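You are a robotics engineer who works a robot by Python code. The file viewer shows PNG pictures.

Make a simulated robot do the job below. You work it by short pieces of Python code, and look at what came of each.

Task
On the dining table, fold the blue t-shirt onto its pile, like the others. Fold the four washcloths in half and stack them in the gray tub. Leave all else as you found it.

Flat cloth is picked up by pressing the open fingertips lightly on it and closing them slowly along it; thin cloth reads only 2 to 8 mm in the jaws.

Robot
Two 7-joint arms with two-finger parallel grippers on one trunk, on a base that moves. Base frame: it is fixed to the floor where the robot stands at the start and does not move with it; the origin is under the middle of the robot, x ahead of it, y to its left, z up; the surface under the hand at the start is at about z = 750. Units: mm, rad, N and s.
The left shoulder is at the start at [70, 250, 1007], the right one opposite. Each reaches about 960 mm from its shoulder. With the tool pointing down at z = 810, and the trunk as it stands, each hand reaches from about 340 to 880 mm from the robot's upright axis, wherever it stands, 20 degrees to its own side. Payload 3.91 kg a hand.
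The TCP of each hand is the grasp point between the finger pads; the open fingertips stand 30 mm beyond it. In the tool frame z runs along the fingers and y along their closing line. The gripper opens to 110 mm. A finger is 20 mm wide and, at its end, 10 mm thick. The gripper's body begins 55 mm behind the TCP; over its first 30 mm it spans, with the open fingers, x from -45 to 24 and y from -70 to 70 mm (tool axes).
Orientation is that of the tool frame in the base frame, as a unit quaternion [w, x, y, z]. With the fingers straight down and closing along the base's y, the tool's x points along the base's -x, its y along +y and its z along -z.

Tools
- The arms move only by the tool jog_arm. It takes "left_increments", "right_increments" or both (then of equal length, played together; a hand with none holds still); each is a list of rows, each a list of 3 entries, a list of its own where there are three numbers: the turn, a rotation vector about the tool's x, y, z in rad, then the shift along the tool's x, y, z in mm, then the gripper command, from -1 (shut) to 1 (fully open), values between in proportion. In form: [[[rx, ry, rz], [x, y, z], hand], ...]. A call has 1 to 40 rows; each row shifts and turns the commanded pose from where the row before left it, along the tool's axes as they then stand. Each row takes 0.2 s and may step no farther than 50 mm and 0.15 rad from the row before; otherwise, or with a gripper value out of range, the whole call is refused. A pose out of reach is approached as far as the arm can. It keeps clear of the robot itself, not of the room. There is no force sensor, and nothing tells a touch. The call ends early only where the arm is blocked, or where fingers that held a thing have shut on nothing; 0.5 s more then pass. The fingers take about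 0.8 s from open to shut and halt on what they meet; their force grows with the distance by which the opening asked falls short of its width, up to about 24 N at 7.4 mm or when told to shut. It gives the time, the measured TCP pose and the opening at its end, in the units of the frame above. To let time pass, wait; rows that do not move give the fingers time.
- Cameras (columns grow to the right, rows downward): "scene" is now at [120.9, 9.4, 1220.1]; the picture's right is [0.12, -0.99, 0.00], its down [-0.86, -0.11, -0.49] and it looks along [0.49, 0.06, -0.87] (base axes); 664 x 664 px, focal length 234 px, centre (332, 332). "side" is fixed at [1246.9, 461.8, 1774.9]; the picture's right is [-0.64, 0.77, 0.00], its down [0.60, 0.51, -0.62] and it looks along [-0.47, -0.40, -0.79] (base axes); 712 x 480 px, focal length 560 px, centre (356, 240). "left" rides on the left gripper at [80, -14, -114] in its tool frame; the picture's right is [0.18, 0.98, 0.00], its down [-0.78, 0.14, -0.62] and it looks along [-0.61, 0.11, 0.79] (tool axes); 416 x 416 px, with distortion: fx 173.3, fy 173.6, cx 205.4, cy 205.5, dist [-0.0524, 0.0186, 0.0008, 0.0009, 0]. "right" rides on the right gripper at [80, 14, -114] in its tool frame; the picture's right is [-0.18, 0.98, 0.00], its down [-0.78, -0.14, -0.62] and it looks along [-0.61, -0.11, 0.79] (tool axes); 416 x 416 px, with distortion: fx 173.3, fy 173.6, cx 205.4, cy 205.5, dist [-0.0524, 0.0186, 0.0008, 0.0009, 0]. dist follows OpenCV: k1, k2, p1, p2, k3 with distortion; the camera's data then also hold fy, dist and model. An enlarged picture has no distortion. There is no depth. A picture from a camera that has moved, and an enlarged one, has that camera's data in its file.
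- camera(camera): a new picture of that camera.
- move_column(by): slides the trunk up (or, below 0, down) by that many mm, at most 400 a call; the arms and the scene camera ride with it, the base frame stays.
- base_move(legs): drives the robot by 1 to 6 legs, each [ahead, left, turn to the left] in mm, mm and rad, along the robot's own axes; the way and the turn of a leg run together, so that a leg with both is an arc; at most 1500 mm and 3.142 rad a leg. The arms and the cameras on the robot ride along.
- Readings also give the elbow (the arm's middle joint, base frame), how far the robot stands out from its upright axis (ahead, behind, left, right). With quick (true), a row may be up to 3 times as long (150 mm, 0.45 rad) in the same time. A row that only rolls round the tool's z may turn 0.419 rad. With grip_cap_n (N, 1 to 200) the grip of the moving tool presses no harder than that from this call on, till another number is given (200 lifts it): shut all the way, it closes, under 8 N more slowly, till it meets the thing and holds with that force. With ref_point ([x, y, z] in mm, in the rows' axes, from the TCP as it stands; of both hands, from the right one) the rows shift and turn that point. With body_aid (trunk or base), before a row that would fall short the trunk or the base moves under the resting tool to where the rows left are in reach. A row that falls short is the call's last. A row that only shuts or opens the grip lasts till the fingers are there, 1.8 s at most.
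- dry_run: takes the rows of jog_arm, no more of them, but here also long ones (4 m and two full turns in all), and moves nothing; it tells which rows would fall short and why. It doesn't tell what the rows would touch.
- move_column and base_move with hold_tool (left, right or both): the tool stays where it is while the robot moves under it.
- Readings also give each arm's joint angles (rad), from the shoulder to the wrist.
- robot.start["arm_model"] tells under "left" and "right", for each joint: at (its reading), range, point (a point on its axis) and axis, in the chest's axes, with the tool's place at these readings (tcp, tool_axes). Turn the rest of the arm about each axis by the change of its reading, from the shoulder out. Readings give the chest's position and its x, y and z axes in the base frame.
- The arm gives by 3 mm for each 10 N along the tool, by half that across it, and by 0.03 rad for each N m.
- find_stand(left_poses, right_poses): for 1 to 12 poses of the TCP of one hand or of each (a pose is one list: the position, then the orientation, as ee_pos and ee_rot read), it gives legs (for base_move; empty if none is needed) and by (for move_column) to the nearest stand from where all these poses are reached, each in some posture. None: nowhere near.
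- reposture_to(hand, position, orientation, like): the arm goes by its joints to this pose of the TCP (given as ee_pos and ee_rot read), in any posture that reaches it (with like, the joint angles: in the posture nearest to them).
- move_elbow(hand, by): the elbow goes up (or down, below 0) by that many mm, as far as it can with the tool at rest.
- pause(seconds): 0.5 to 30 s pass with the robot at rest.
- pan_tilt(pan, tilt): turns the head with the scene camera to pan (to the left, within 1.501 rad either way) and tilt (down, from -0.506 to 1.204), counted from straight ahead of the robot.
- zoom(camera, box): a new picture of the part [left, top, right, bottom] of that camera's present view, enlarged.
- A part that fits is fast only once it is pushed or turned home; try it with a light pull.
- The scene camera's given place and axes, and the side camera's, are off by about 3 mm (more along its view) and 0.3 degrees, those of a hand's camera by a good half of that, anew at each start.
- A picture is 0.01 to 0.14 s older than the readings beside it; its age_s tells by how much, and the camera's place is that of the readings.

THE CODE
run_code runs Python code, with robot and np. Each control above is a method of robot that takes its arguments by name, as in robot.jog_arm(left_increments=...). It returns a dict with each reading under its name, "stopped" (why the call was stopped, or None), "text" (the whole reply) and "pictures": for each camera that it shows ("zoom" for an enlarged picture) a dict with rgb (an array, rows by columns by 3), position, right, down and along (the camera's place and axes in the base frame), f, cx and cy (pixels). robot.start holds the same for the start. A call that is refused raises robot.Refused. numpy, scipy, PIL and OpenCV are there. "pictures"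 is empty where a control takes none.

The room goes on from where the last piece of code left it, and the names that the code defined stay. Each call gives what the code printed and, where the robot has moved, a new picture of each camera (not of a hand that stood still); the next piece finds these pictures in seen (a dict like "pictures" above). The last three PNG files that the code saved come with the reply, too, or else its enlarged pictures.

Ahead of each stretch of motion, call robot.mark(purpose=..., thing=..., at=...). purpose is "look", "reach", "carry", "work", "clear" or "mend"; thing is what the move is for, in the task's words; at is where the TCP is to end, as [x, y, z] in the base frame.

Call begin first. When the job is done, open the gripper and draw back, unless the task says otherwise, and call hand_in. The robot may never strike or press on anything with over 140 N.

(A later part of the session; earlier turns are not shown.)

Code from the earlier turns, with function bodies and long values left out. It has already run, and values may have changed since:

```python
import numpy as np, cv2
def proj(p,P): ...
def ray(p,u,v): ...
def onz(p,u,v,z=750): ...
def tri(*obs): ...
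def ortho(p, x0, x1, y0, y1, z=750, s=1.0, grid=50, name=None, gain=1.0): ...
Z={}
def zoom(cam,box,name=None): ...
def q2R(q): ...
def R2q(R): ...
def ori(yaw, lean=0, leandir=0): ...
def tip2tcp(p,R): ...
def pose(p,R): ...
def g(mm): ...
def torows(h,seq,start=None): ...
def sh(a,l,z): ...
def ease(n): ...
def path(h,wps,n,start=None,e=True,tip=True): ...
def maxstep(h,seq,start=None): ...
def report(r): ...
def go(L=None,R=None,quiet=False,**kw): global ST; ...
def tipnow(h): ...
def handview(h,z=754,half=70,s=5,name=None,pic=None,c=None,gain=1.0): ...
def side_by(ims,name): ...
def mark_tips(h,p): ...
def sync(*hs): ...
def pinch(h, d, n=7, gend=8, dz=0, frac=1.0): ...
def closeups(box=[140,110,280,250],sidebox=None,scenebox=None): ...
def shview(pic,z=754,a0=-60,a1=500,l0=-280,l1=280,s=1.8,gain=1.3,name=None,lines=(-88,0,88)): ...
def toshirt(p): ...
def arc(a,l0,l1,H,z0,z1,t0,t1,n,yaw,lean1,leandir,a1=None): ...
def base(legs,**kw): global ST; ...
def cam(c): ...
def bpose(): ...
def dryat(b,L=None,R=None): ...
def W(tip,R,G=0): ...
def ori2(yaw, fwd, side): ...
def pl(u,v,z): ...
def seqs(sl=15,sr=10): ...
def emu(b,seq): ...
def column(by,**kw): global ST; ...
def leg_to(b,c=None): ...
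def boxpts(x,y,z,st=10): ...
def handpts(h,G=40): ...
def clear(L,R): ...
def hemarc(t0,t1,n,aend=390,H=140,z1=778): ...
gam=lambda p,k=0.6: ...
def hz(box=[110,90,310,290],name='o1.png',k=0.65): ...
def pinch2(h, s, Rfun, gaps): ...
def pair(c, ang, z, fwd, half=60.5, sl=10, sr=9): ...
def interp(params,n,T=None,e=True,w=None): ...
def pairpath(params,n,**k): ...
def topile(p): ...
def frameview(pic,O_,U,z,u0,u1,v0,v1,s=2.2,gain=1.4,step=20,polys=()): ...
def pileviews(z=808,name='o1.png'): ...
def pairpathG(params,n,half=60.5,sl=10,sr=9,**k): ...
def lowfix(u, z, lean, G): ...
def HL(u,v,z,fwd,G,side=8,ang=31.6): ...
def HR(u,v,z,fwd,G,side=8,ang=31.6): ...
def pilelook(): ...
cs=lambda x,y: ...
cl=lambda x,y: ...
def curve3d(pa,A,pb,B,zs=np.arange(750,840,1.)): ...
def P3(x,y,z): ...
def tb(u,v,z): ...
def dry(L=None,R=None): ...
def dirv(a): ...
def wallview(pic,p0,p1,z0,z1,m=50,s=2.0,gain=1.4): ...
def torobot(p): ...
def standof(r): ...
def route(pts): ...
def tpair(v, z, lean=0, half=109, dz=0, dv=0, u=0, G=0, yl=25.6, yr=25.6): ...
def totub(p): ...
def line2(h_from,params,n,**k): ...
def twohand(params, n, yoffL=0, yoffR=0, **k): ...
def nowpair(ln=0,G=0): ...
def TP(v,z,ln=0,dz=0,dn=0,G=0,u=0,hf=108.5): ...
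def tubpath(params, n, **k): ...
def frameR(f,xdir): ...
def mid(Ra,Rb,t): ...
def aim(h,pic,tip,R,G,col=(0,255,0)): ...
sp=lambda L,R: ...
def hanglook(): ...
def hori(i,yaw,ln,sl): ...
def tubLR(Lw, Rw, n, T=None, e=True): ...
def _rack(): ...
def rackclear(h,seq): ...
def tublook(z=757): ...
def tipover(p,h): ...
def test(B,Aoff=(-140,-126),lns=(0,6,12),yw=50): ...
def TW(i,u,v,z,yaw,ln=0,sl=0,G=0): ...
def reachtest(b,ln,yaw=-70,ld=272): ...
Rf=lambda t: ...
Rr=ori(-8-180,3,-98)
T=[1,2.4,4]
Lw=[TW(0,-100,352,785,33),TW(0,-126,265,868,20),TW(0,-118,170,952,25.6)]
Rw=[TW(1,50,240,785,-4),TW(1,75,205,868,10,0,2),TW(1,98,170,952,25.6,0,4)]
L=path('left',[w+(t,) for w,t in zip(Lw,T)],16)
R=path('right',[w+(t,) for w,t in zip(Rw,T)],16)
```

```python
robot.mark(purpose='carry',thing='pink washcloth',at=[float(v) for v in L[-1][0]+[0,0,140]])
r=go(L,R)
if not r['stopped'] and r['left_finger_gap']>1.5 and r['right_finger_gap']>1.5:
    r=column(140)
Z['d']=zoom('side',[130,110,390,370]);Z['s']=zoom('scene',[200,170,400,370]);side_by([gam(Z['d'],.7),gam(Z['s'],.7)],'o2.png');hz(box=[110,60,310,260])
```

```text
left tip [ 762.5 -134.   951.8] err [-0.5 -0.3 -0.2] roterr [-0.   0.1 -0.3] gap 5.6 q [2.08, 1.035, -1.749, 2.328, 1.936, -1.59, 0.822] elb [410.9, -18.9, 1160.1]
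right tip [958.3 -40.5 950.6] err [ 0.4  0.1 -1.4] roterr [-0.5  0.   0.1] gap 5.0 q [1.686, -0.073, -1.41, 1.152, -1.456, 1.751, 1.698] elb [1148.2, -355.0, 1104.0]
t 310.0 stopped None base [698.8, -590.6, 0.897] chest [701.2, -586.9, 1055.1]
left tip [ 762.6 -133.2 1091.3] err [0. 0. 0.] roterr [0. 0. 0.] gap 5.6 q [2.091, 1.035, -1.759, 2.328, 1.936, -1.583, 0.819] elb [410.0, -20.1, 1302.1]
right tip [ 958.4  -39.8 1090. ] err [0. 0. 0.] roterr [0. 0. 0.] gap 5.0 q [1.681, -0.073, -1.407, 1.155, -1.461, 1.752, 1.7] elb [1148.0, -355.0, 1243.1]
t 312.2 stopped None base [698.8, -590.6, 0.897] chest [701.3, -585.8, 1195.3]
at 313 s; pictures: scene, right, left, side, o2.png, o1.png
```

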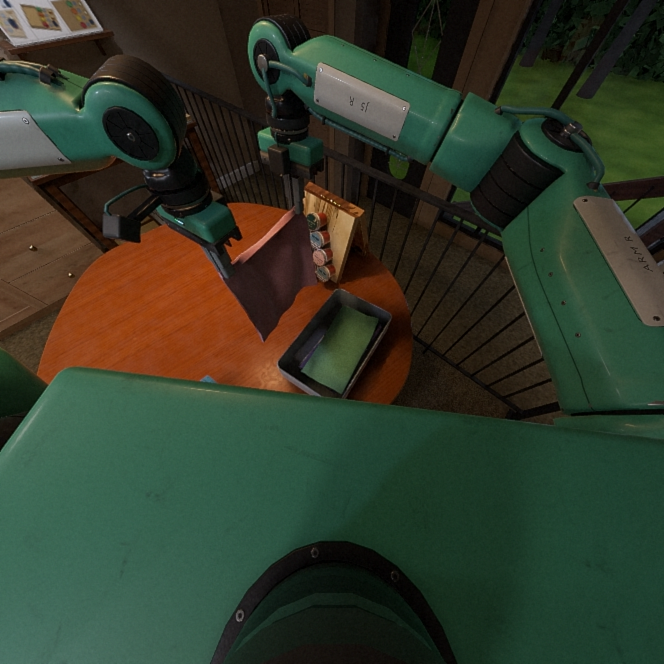

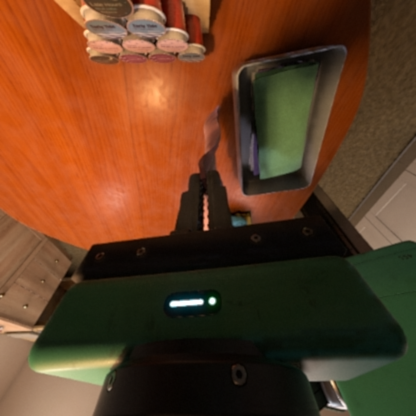

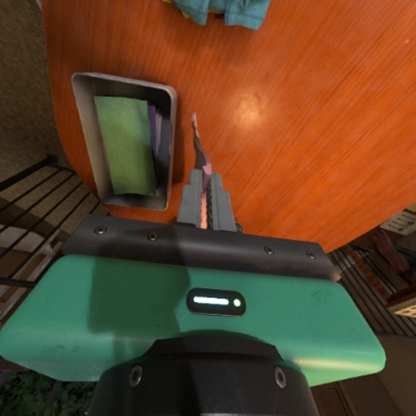

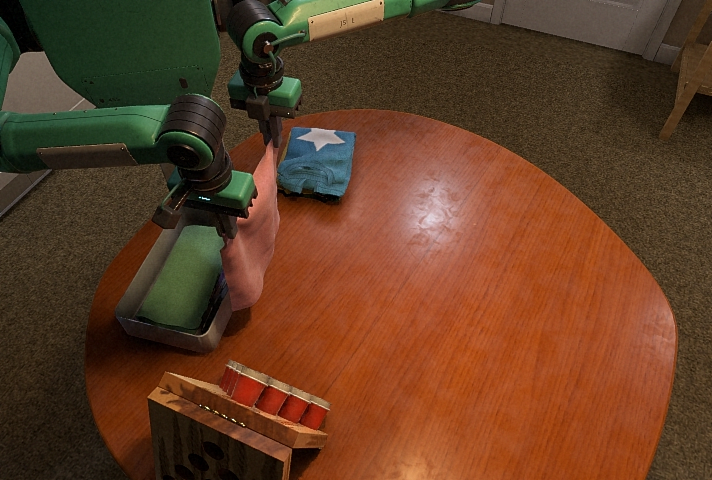

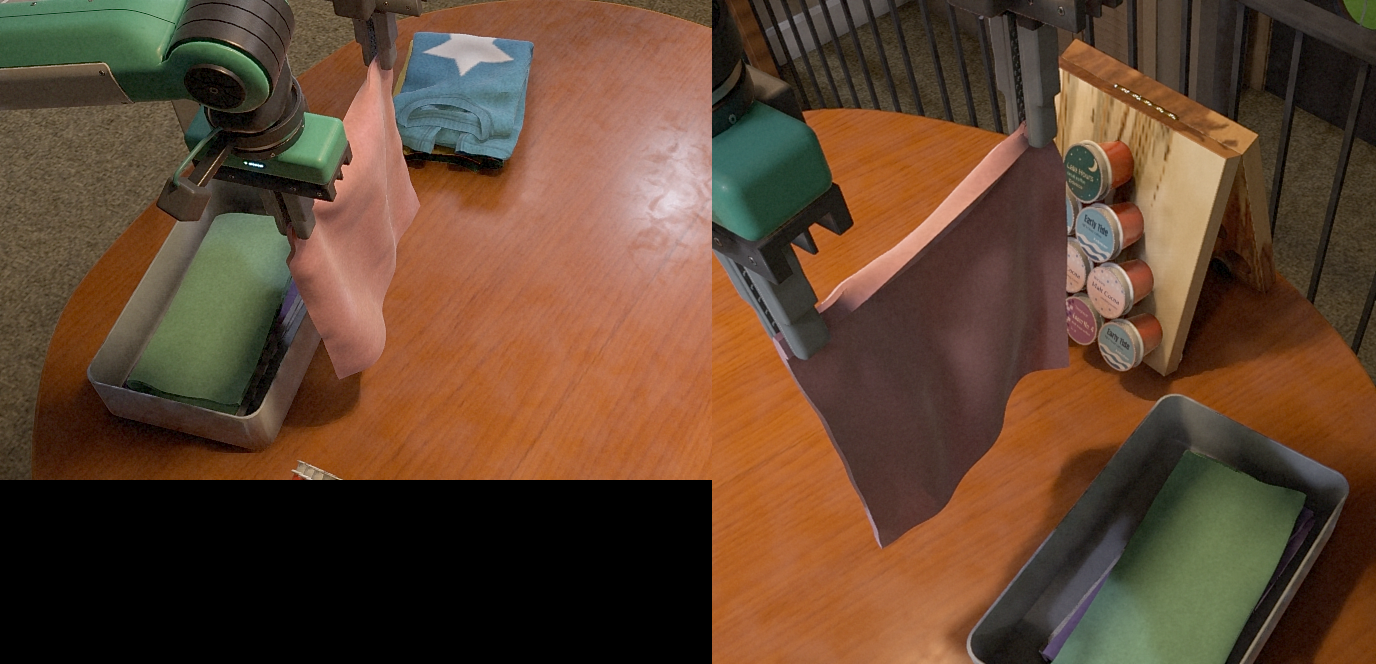

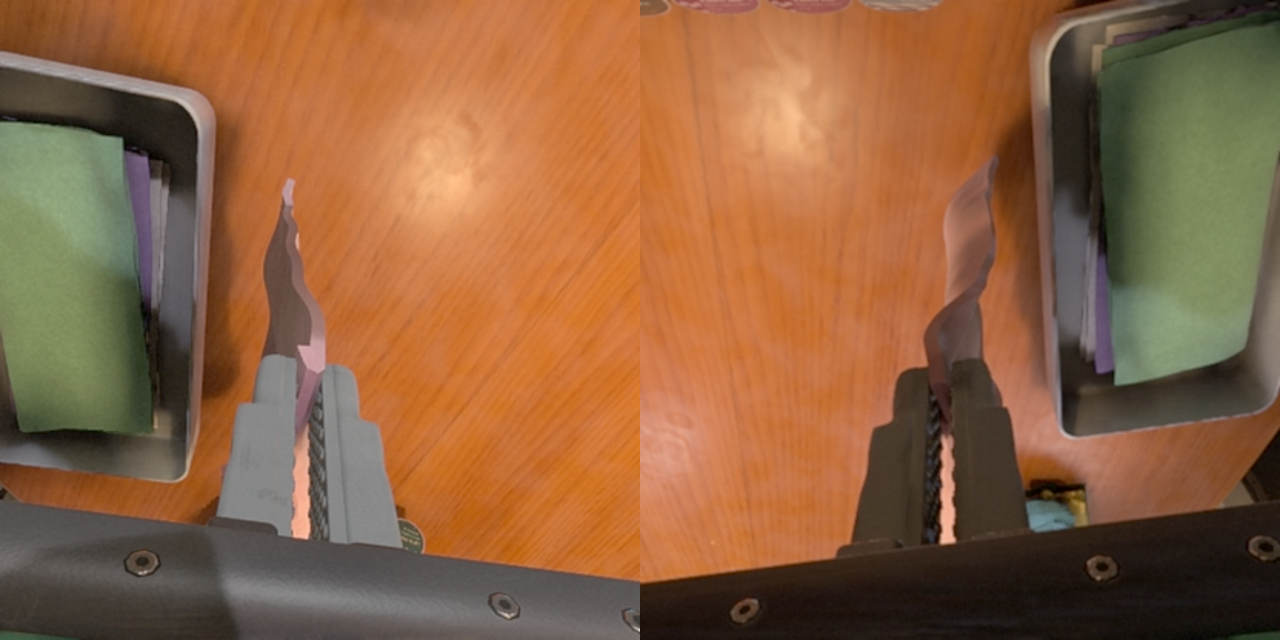

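```python
Z['d']=zoom('side',[130,110,390,370]);Z['s']=zoom('scene',[200,170,400,370]);side_by([gam(Z['d'],.7),gam(Z['s'],.7)],'o2.png')
for nm,obs in [('right bottom',[(Z['d'],339,378),(Z['s'],1068-712,368)]),('left bottom',[(Z['d'],419,203),(Z['s'],882-712,547)]),('green far R',[(Z['d'],238,405),(Z['s'],1187-712,450)]),('green near R',[(Z['d'],128,380),(Z['s'],1305-712,493)])]:
    X,res=tri(*obs);print(nm,totub(X),res)
print([totub(q) for q in curve3d(Z['s'],[(205,525),(240,500),(262,468),(288,435),(298,400),(320,372)],Z['d'],[(419,203),(396,245),(395,270),(382,305),(385,340),(372,365),(339,378)],zs=np.arange(820,900,1.))])
print([totub(q) for q in curve3d(Z['s'],[(120,292),(160,260),(205,228),(240,185),(280,148)],Z['d'],[(378,58),(360,90),(340,122),(320,190),(300,225)],zs=np.arange(1050,1130,1.))])
```

```text
right bottom [104.6 174.5 861.4] [1.2 1.2]
left bottom [-131.6  183.7  869.5] [2.4 2.4]
green far R [128.2  57.2 793.3] [0.7 0.7]
green near R [136.2 -64.  807.4] [0.2 0.2]
[array([-101.1,  178.6,  865. ]), array([-64.2, 175. , 857. ]), array([-27.5, 182. , 854. ]), array([ 14.7, 187.5, 850. ]), array([ 48.4, 201.4, 855. ]), array([ 82.2, 200.9, 861. ])]
[array([ -87.7,  169. , 1106. ]), array([ -57.1,  168. , 1106. ]), array([ -22.2,  165.6, 1105. ]), array([  16.8,  171.4, 1107. ]), array([  61.2,  176.7, 1104. ])]
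at 315 s; pictures: o2.png
```

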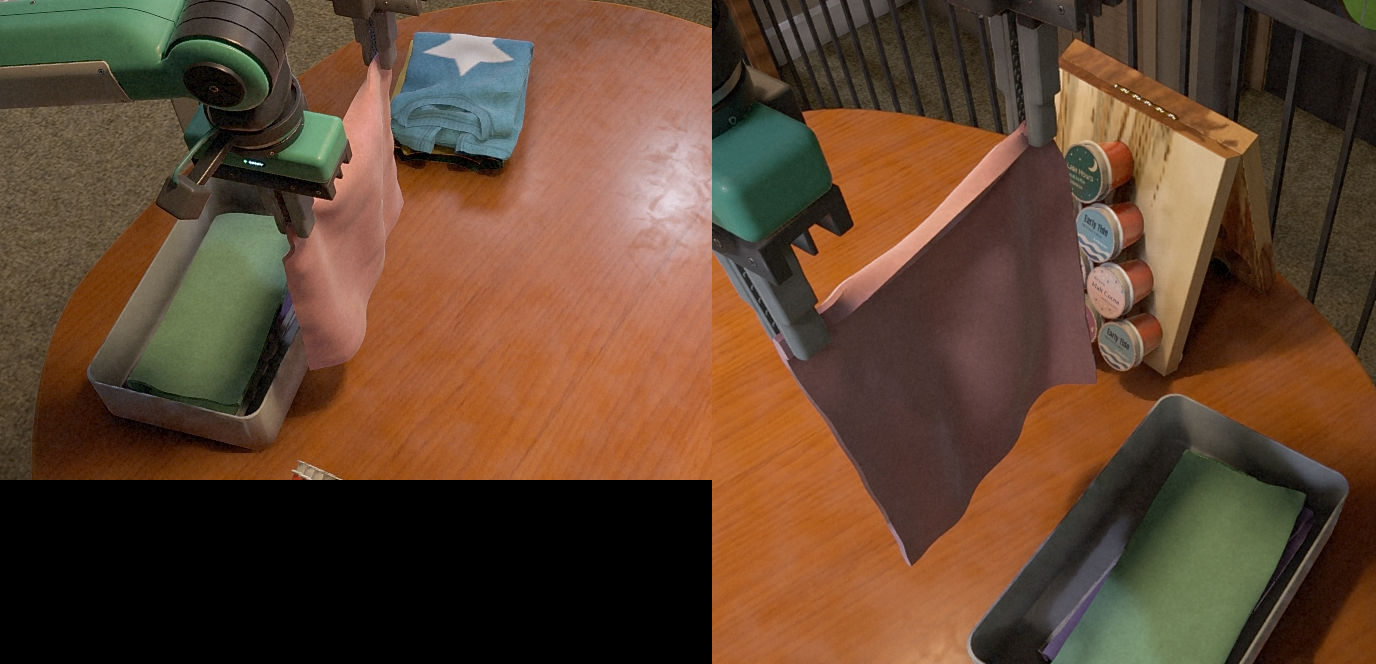

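```python
for nm,obs in [('right bottom',[(Z['d'],309,369),(Z['s'],1096-712,383)]),('left bottom',[(Z['d'],403,205),(Z['s'],912-712,565)])]:
    X,res=tri(*obs);print(nm,totub(X),res)
L,R=tubLR([(-110,60,1094,0,0,0),(-105,-45,1090,0,0,0),(-105,-62,1070,0,0,0)],[(111,60,1094,0,0,5),(118,-45,1090,0,0,6),(118,-62,1070,0,0,6)],14)
print(sp(L,R),dry(L,R)['text'])
robot.mark(purpose='carry',thing='pink washcloth',at=[float(v) for v in L[-1][0]])
r=go(L,R)
```

```text
right bottom [102.9 141.7 862.8] [1.3 1.3]
left bottom [-129.9  161.4  859. ] [0.4 0.4]
every row is in reach
[217, 218, 218, 219, 220, 220, 221, 221, 222, 222, 222, 223, 223, 223] every row is in reach
left tip [ 876.8 -338.4 1069.6] err [ 1.8 -1.1 -0.4] roterr [-0.   0.1  0.2] gap 5.6 q [2.091, 0.34, -1.681, 2.334, 1.983, -1.295, 1.464] elb [668.9, -48.0, 1383.9]
right tip [1076.6 -242.3 1069.4] err [ 0.5 -1.6 -0.6] roterr [0.5 0.2 0.2] gap 5.0 q [1.646, 0.534, -1.41, 1.868, -1.353, 1.709, 1.808] elb [1304.9, -535.0, 1224.9]
t 317.8 stopped None base [698.8, -590.6, 0.897] chest [703.4, -587.7, 1195.2]
at 318 s; pictures: scene, right, left, side
```

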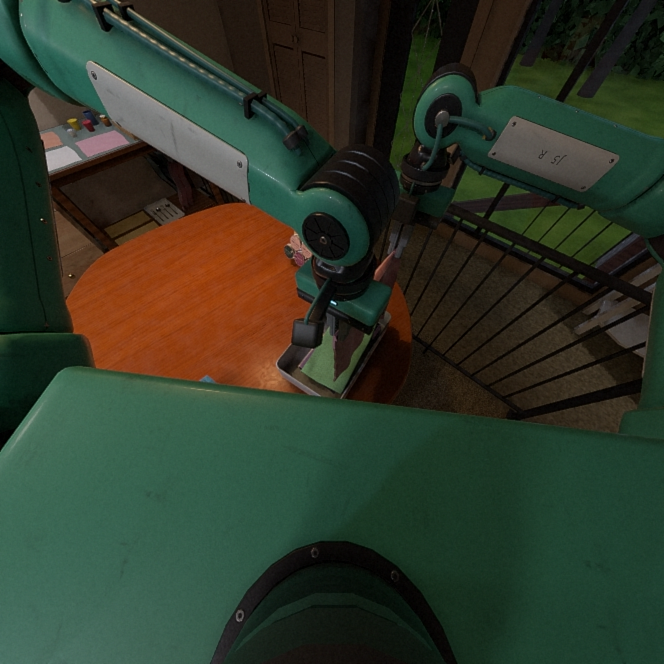

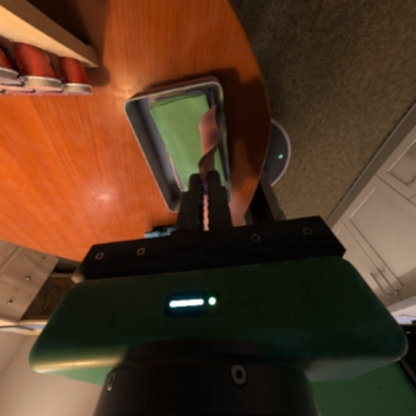

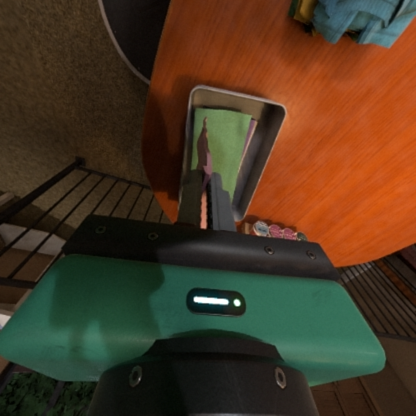

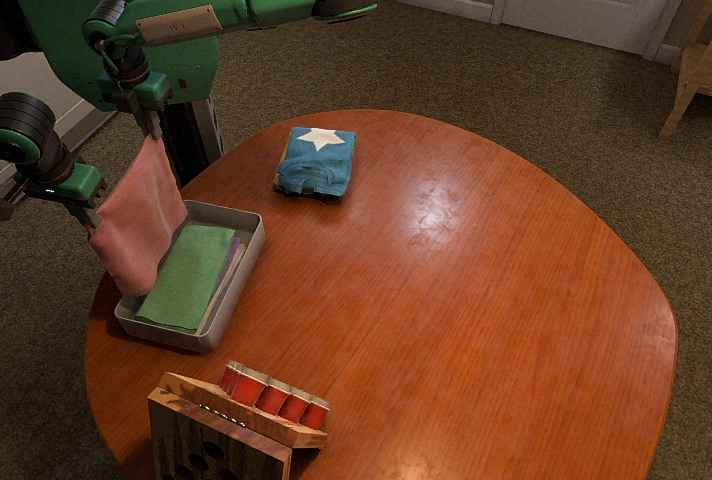

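```python
Z['d']=zoom('side',[70,150,270,350]);Z['s']=zoom('scene',[300,270,440,410]);Z['l']=zoom('left',[130,70,270,210]);Z['r']=zoom('right',[140,60,280,200])
side_by([gam(Z['d'],.6),gam(Z['s'],.55)],'o2.png');side_by([gam(Z['l'],.6),gam(Z['r'],.6)],'o1.png')
```

```text
at 320 s; pictures: o2.png, o1.png
```

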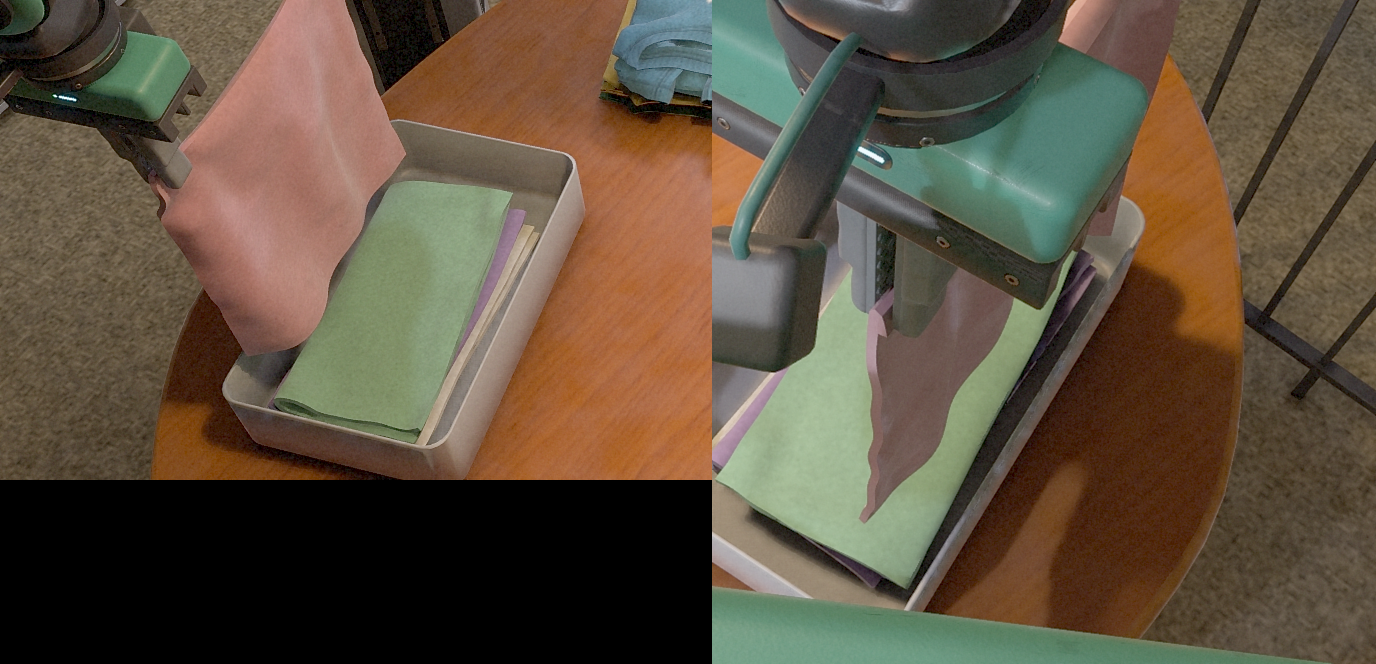

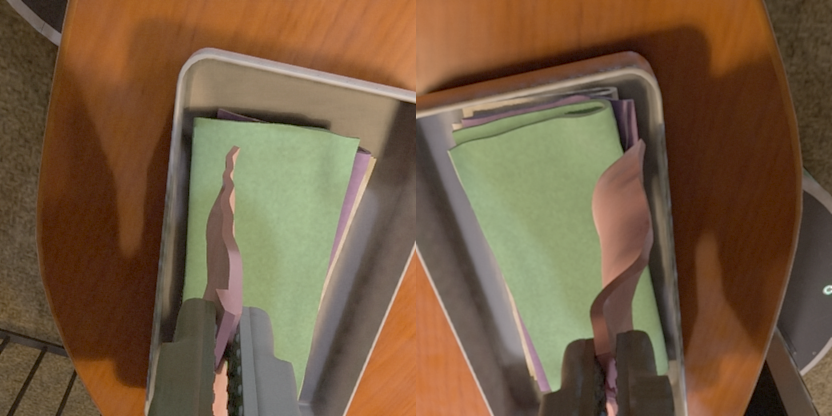

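```python
for nm,obs in [('right bottom',[(Z['d'],248,355),(Z['s'],1112-712,235)]),('right bottom r',[(Z['d'],248,355),(Z['r'],641-416,140)]),('left bottom',[(Z['d'],406,153),(Z['s'],864-712,521)]),('left bottom l',[(Z['d'],406,153),(Z['l'],237,148)]),('green near L',[(Z['l'],196,118),(Z['s'],908-712,588)]),('green far L',[(Z['d'],512,192),(Z['s'],717-712,478)])]:
    X,res=tri(*obs);print(nm,totub(X),res)
print([totub(q) for q in curve3d(Z['s'],[(190,483),(222,450),(235,410),(260,370),(290,335)],Z['d'],[(406,153),(373,192),(360,232),(330,280),(322,318),(300,344),(248,355)],zs=np.arange(800,880,1.))])
print([totub(q) for q in curve3d(Z['r'],[(205,157),(185,175),(177,200),(180,235)],Z['d'],[(360,232),(330,280),(322,318),(300,344),(248,355)],zs=np.arange(800,880,1.))])
```

```text
right bottom [120.2 -86.1 840.5] [0.3 0.3]
right bottom r [121.5 -84.9 842.8] [0.2 0.2]
left bottom [-112.5  -54.9  839.8] [1.1 1.1]
left bottom l [-114.7  -55.7  837.4] [0.4 0.4]
green near L [-119.5  -88.1  793.7] [1.5 1.5]
green far L [-124.7   37.3  797.1] [0.1 0.1]
[array([-82.1, -61.1, 837. ]), array([-54.6, -65.1, 832. ]), array([-31.3, -59.4, 835. ]), array([ -1.7, -58.6, 834. ]), array([ 28.9, -61.5, 831. ])]
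[array([114.5, -70.7, 844. ]), array([106.1, -55.7, 844. ]), array([ 90.5, -46.9, 842. ]), array([ 67.2, -44.5, 845. ])]
at 320 s; pictures: none, as the robot has not moved
```

```python
L,R=tubLR([(-105,-73,1050,0,0,0),(-105,-71,1031,0,0,0),(-105,-26,1018,2,0,0),(-105,22,980,3,0,0),(-105,56,932,3,0,0)],
          [(118,-60,1050,0,0,6),(118,-57,1032,0,0,6),(118,-13,1019,2,0,6),(118,33,981,3,0,6),(118,65,933,3,0,6)],18,T=[0,.7,1.4,2.5,3.7,4.9])
print(sp(L,R),dry(L,R)['text'],rackclear('right',R))
robot.mark(purpose='work',thing='pink washcloth',at=[float(v) for v in L[-1][0]])
r=go(L,R)
tublook(803)
```

```text
every row is in reach
[223, 223, 223, 223, 223, 223, 223, 223, 223, 223, 223, 223, 223, 223, 223, 223, 223, 223] every row is in reach 100
left tip [ 824.3 -231.2  932.1] err [ 0.1 -0.3  0.1] roterr [ 0.  -0.3  0.2] gap 5.6 q [1.871, 0.672, -2.037, 2.417, 1.531, -1.162, 1.293] elb [561.9, 11.1, 1283.9]
right tip [1020.5 -125.7  933.7] err [-0.7  0.6  0.7] roterr [0.2 0.3 0.5] gap 5.0 q [1.482, 0.199, -1.56, 1.492, -1.546, 1.588, 1.695] elb [1232.1, -423.0, 1161.9]
t 323.9 stopped None base [698.8, -590.6, 0.897] chest [702.3, -586.6, 1196.3]
at 324 s; pictures: scene, right, left, side, o2.png, o1.png
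```

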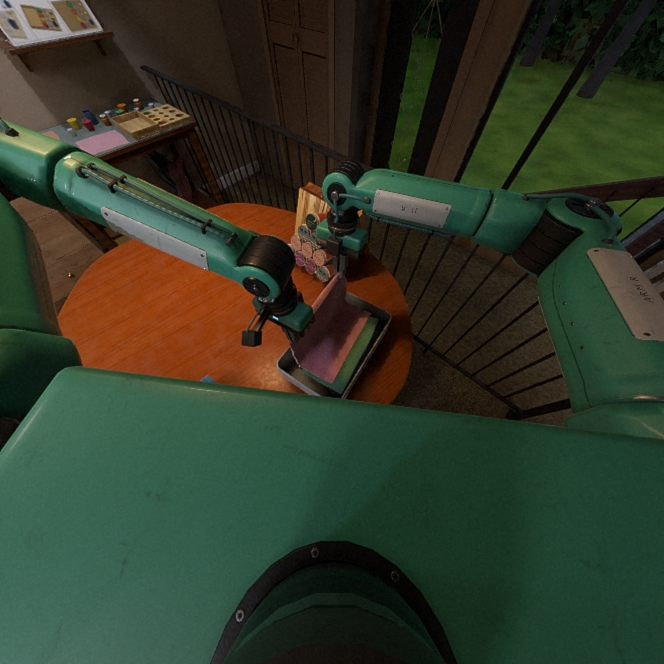

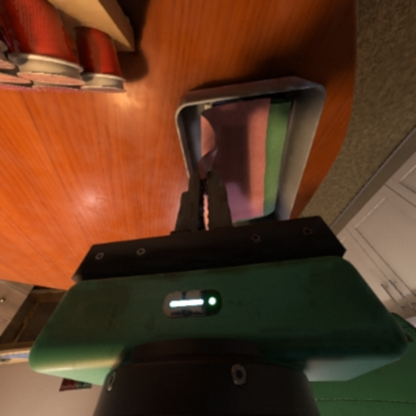

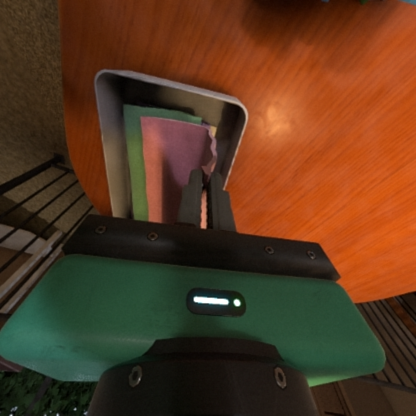

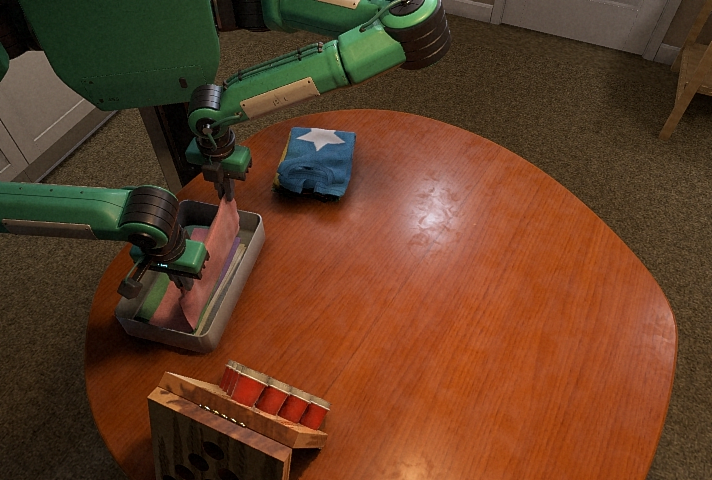

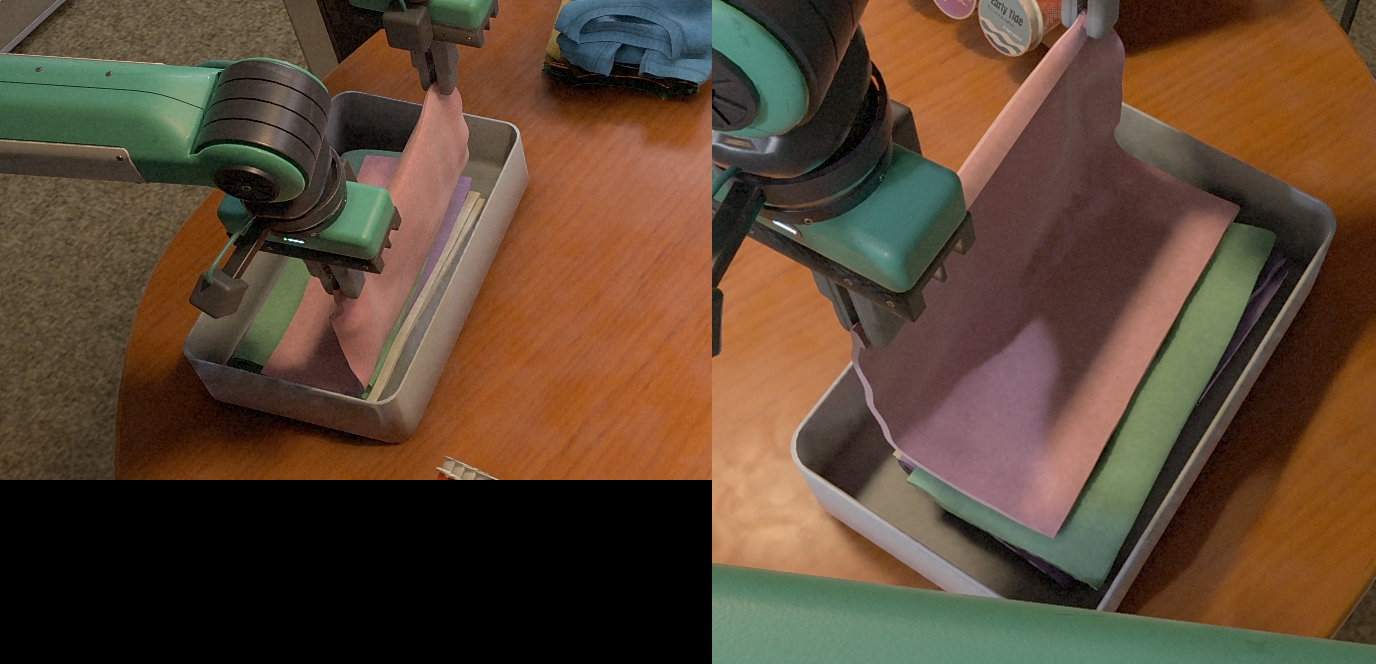

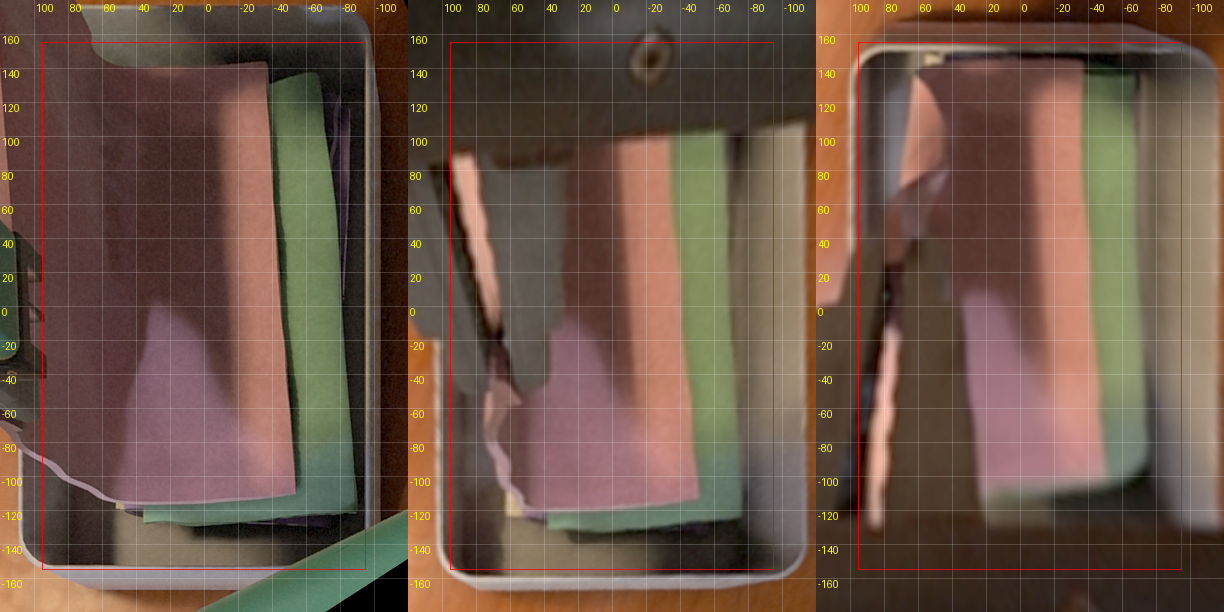

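```python
L,R=tubLR([(-105,20,975,2,0,0),(-105,-35,1028,0,0,0),(-105,-82,1050,0,0,0)],
          [(118,32,976,2,0,6),(118,-21,1029,0,0,6),(118,-66,1051,0,0,6)],12)
print(dry(L,R)['text'])
robot.mark(purpose='mend',thing='pink washcloth',at=[float(v) for v in L[-1][0]])
r=go(L,R)
Z['d']=zoom('side',[70,150,270,350]);Z['s']=zoom('scene',[300,270,440,410]);Z['l']=zoom('left',[130,70,270,210]);Z['r']=zoom('right',[140,60,280,200])
side_by([gam(Z['d'],.6),gam(Z['s'],.55)],'o2.png');side_by([gam(Z['l'],.6),gam(Z['r'],.6)],'o1.png')
```

```text
every row is in reach
every row is in reach
left tip [ 885.8 -356.3 1050.3] err [ 2.  -1.2  0.3] roterr [ 0.4 -0.1  0.2] gap 5.6 q [2.084, 0.264, -1.712, 2.33, 1.936, -1.246, 1.599] elb [696.9, -59.9, 1383.9]
right tip [1078.9 -246.1 1050.9] err [ 1.1 -1.7 -0.1] roterr [ 0.3  0.4 -0.3] gap 5.0 q [1.611, 0.545, -1.414, 1.881, -1.381, 1.702, 1.74] elb [1307.0, -537.9, 1211.9]
t 326.8 stopped None base [698.8, -590.6, 0.897] chest [703.6, -588.1, 1194.4]
at 327 s; pictures: scene, right, left, side, o2.png, o1.png
```

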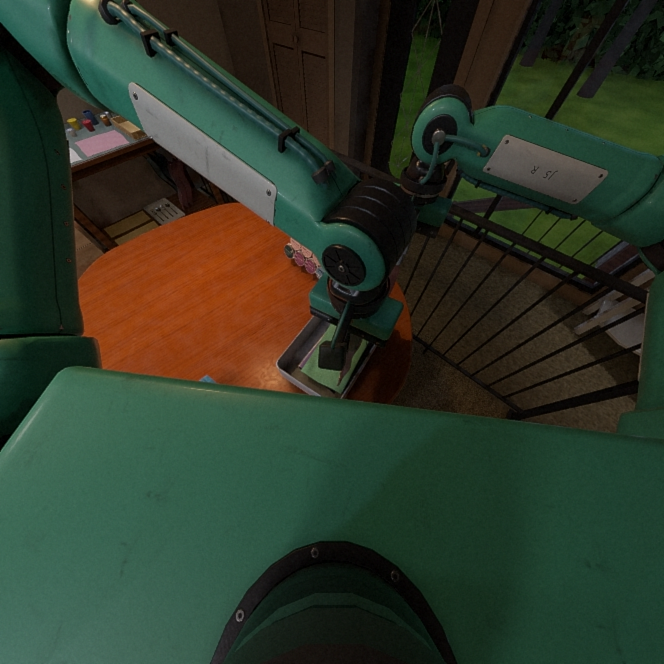

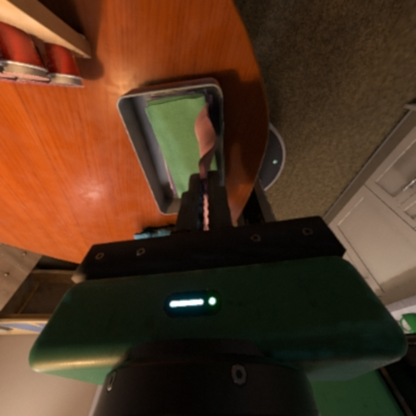

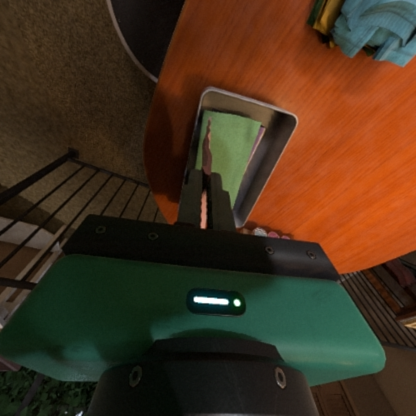

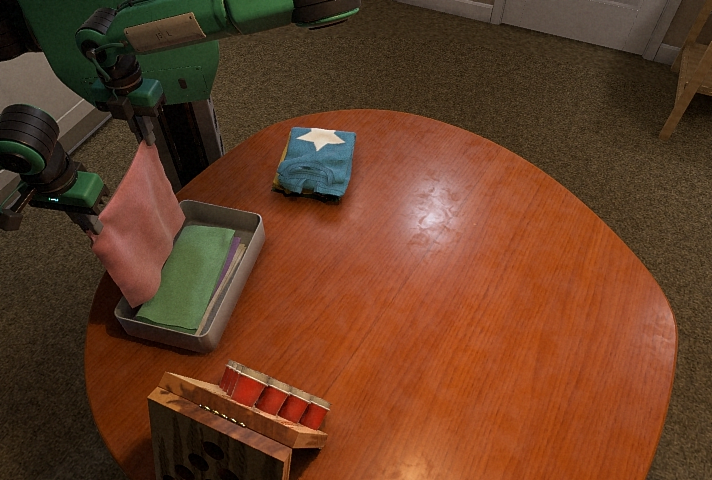

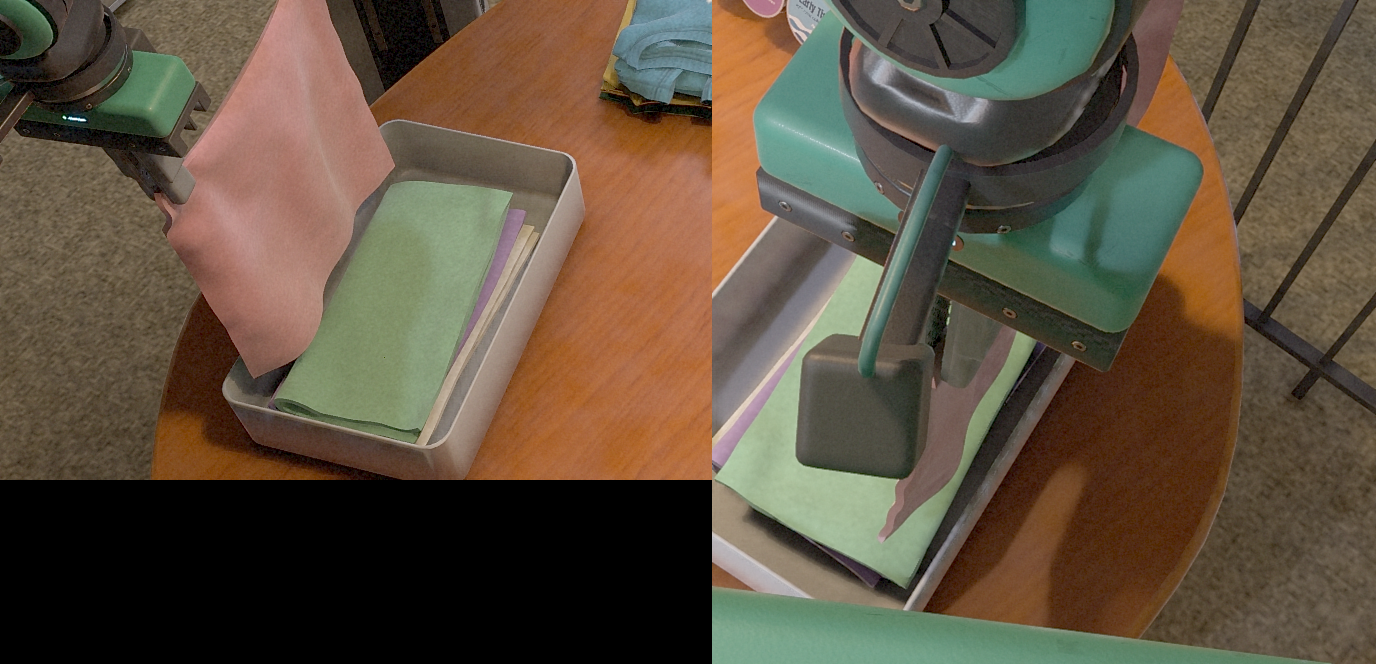

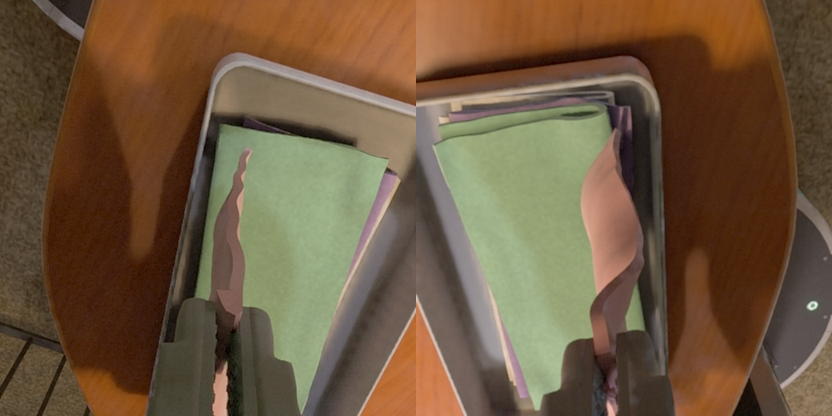

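```python
Z['d']=zoom('side',[70,150,270,350]);Z['s']=zoom('scene',[300,270,440,410]);Z['l']=zoom('left',[130,70,270,210]);Z['r']=zoom('right',[140,60,280,200])
side_by([gam(Z['d'],.6),gam(Z['s'],.55)],'o2.png');side_by([gam(Z['l'],.6),gam(Z['r'],.6)],'o1.png')
```

```text
at 330 s; pictures: o2.png, o1.png
```

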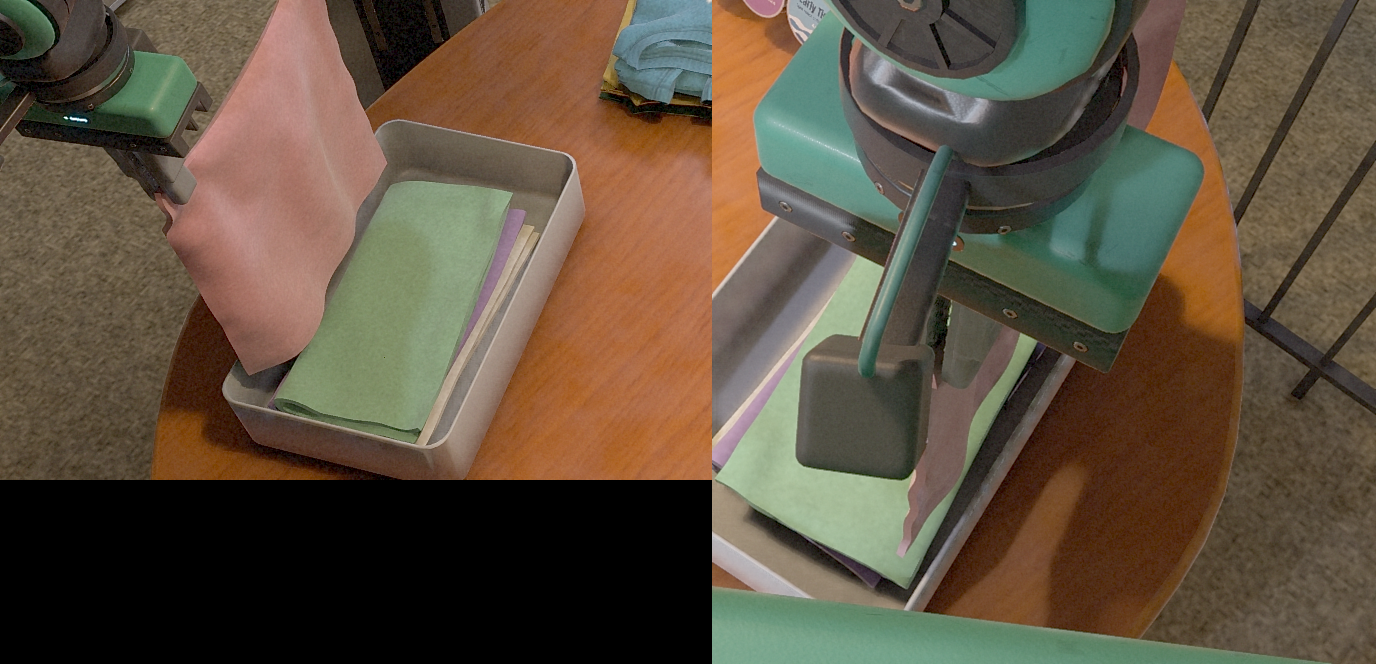

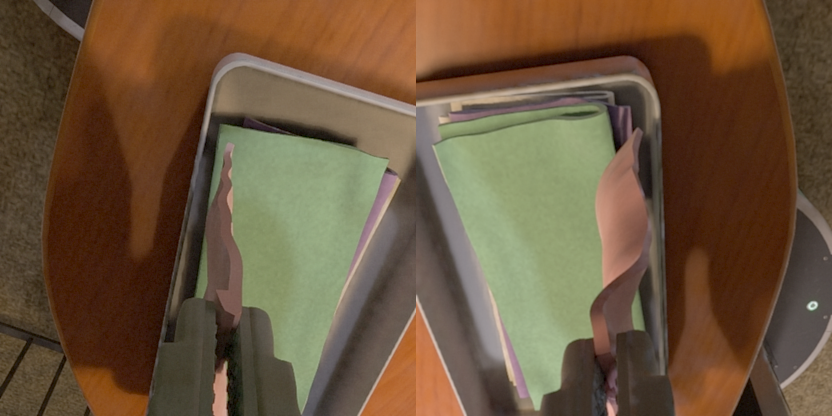

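```python
for nm,obs in [('right bottom r',[(Z['d'],249,374),(Z['r'],638-416,128)]),('left bottom',[(Z['d'],387,164),(Z['s'],902-712,556)])]:
    X,res=tri(*obs);print(nm,totub(X),res)
L,R=tubLR([(-105,-80,1034,0,0,0),(-105,-46,1016,1,0,0),(-105,-12,982,2,0,0),(-105,18,948,2,0,0),(-105,42,922,2,0,0)],
          [(118,-66,1036,0,0,6),(118,-33,1018,1,0,6),(118,0,984,2,0,6),(118,31,950,2,0,6),(118,54,924,2,0,6)],16,T=[0,.7,1.5,2.5,3.5,4.4])
print(dry(L,R)['text'])
robot.mark(purpose='work',thing='pink washcloth',at=[float(v) for v in L[-1][0]])
r=go(L,R)
tublook(803)
```

```text
right bottom r [128.8 -87.1 823.6] [0.3 0.3]
left bottom [-111.8  -79.2  817.9] [1. 1.]
every row is in reach
every row is in reach
left tip [ 829.7 -243.3  922.8] err [-0.5  0.1  0.8] roterr [ 0.2 -0.1  0.3] gap 5.6 q [1.869, 0.602, -2.058, 2.417, 1.503, -1.148, 1.381] elb [589.1, 7.9, 1287.0]
right tip [1025.5 -135.8  924.2] err [-0.5  0.4  0.2] roterr [0.3 0.2 0.2] gap 5.0 q [1.459, 0.236, -1.553, 1.539, -1.573, 1.573, 1.693] elb [1241.9, -434.9, 1151.9]
t 333.3 stopped None base [698.8, -590.6, 0.897] chest [702.5, -586.6, 1194.9]
at 334 s; pictures: scene, right, left, side, o2.png, o1.png
```

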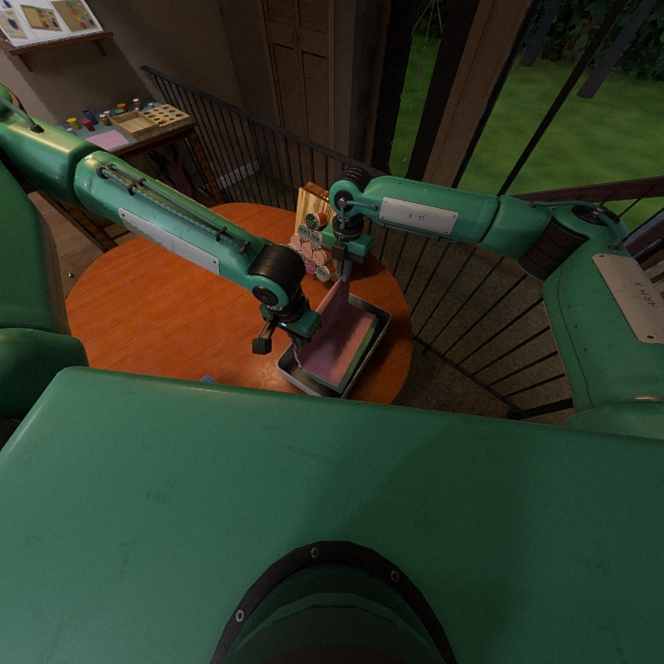

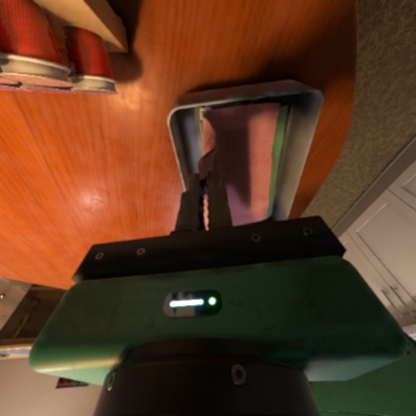

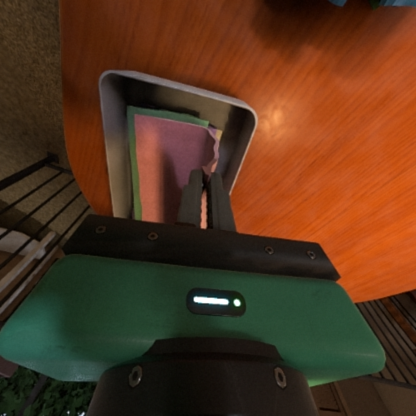

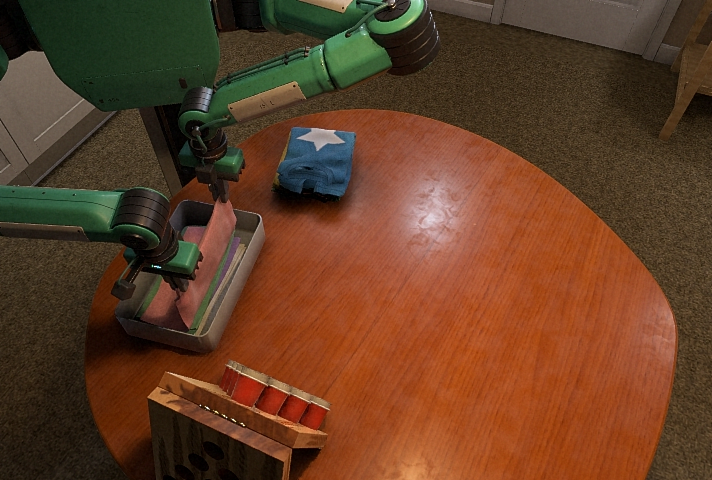

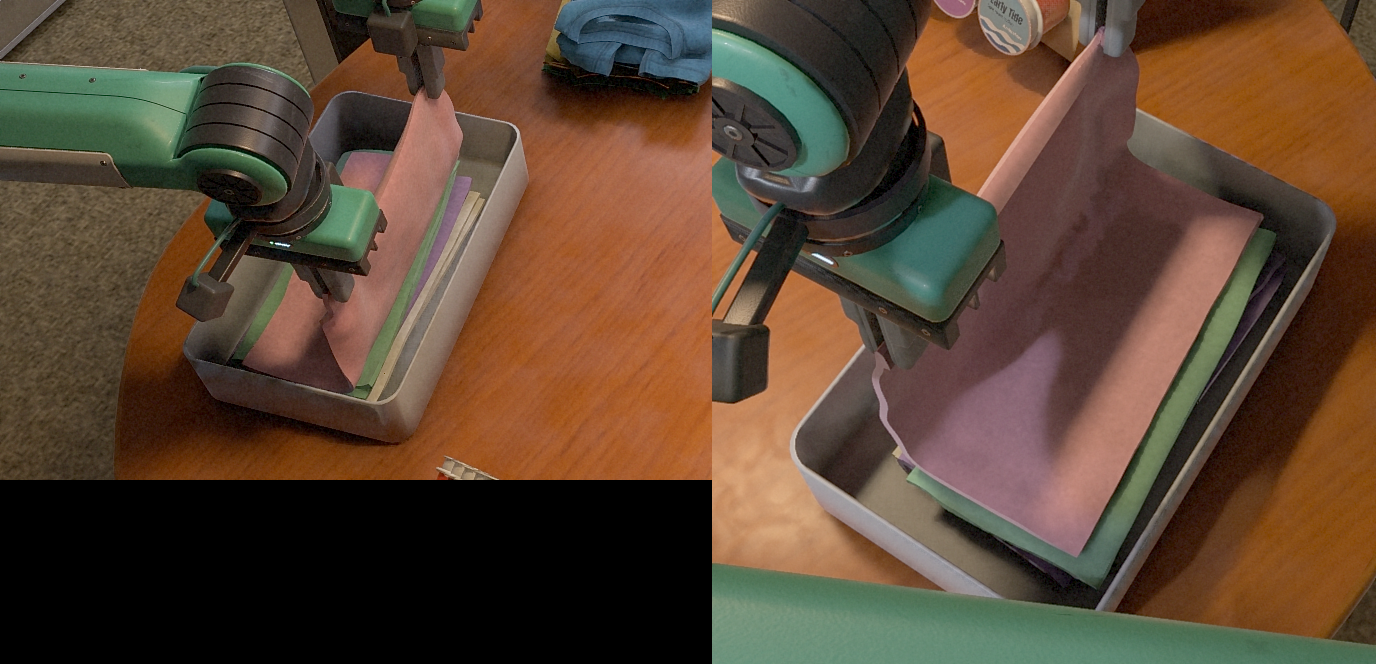

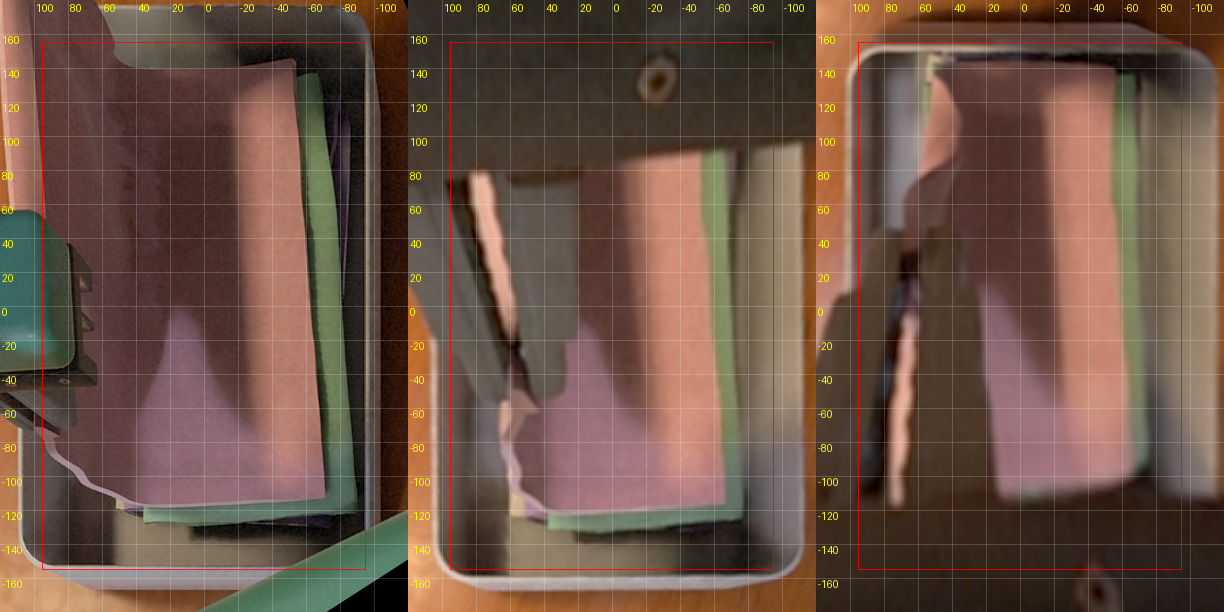

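```python
L,R=tubLR([(-105,40,905,1,0,0),(-105,6,882,-4,0,0),(-104,-27,845,-8,0,0),(-104,-41,817,-9,0,0)],
          [(118,52,906,1,0,6),(118,19,883,-4,0,6),(118,-14,846,-8,0,6),(119,-28,818,-9,0,6)],13)
print(dry(L,R)['text'])
robot.mark(purpose='work',thing='pink washcloth',at=[float(v) for v in L[-1][0]])
r=go(L,R)
tublook(808)
Z['l2']=zoom('left',[140,120,280,260]);Z['r2']=zoom('right',[140,130,280,270]);side_by([gam(Z['l2'],.6),gam(Z['r2'],.7)],'o3.png')
```

```text
every row is in reach
every row is in reach
left tip [ 868.3 -318.3  817.3] err [ 1.4 -0.4  0.3] roterr [-0.   0.1  0. ] gap 5.6 q [1.644, 0.136, -2.149, 2.251, 1.272, -1.246, 1.775] elb [769.1, -46.0, 1213.0]
right tip [1062.3 -209.4  817.6] err [-0.1  0.2 -0.4] roterr [0.3 0.1 0.1] gap 5.0 q [1.276, 0.52, -1.621, 1.798, -1.791, 1.267, 1.665] elb [1293.9, -541.1, 1090.0]
t 336.7 stopped None base [698.8, -590.6, 0.897] chest [703.4, -587.9, 1194.4]
at 337 s; pictures: scene, right, left, side, o2.png, o1.png, o3.png
```

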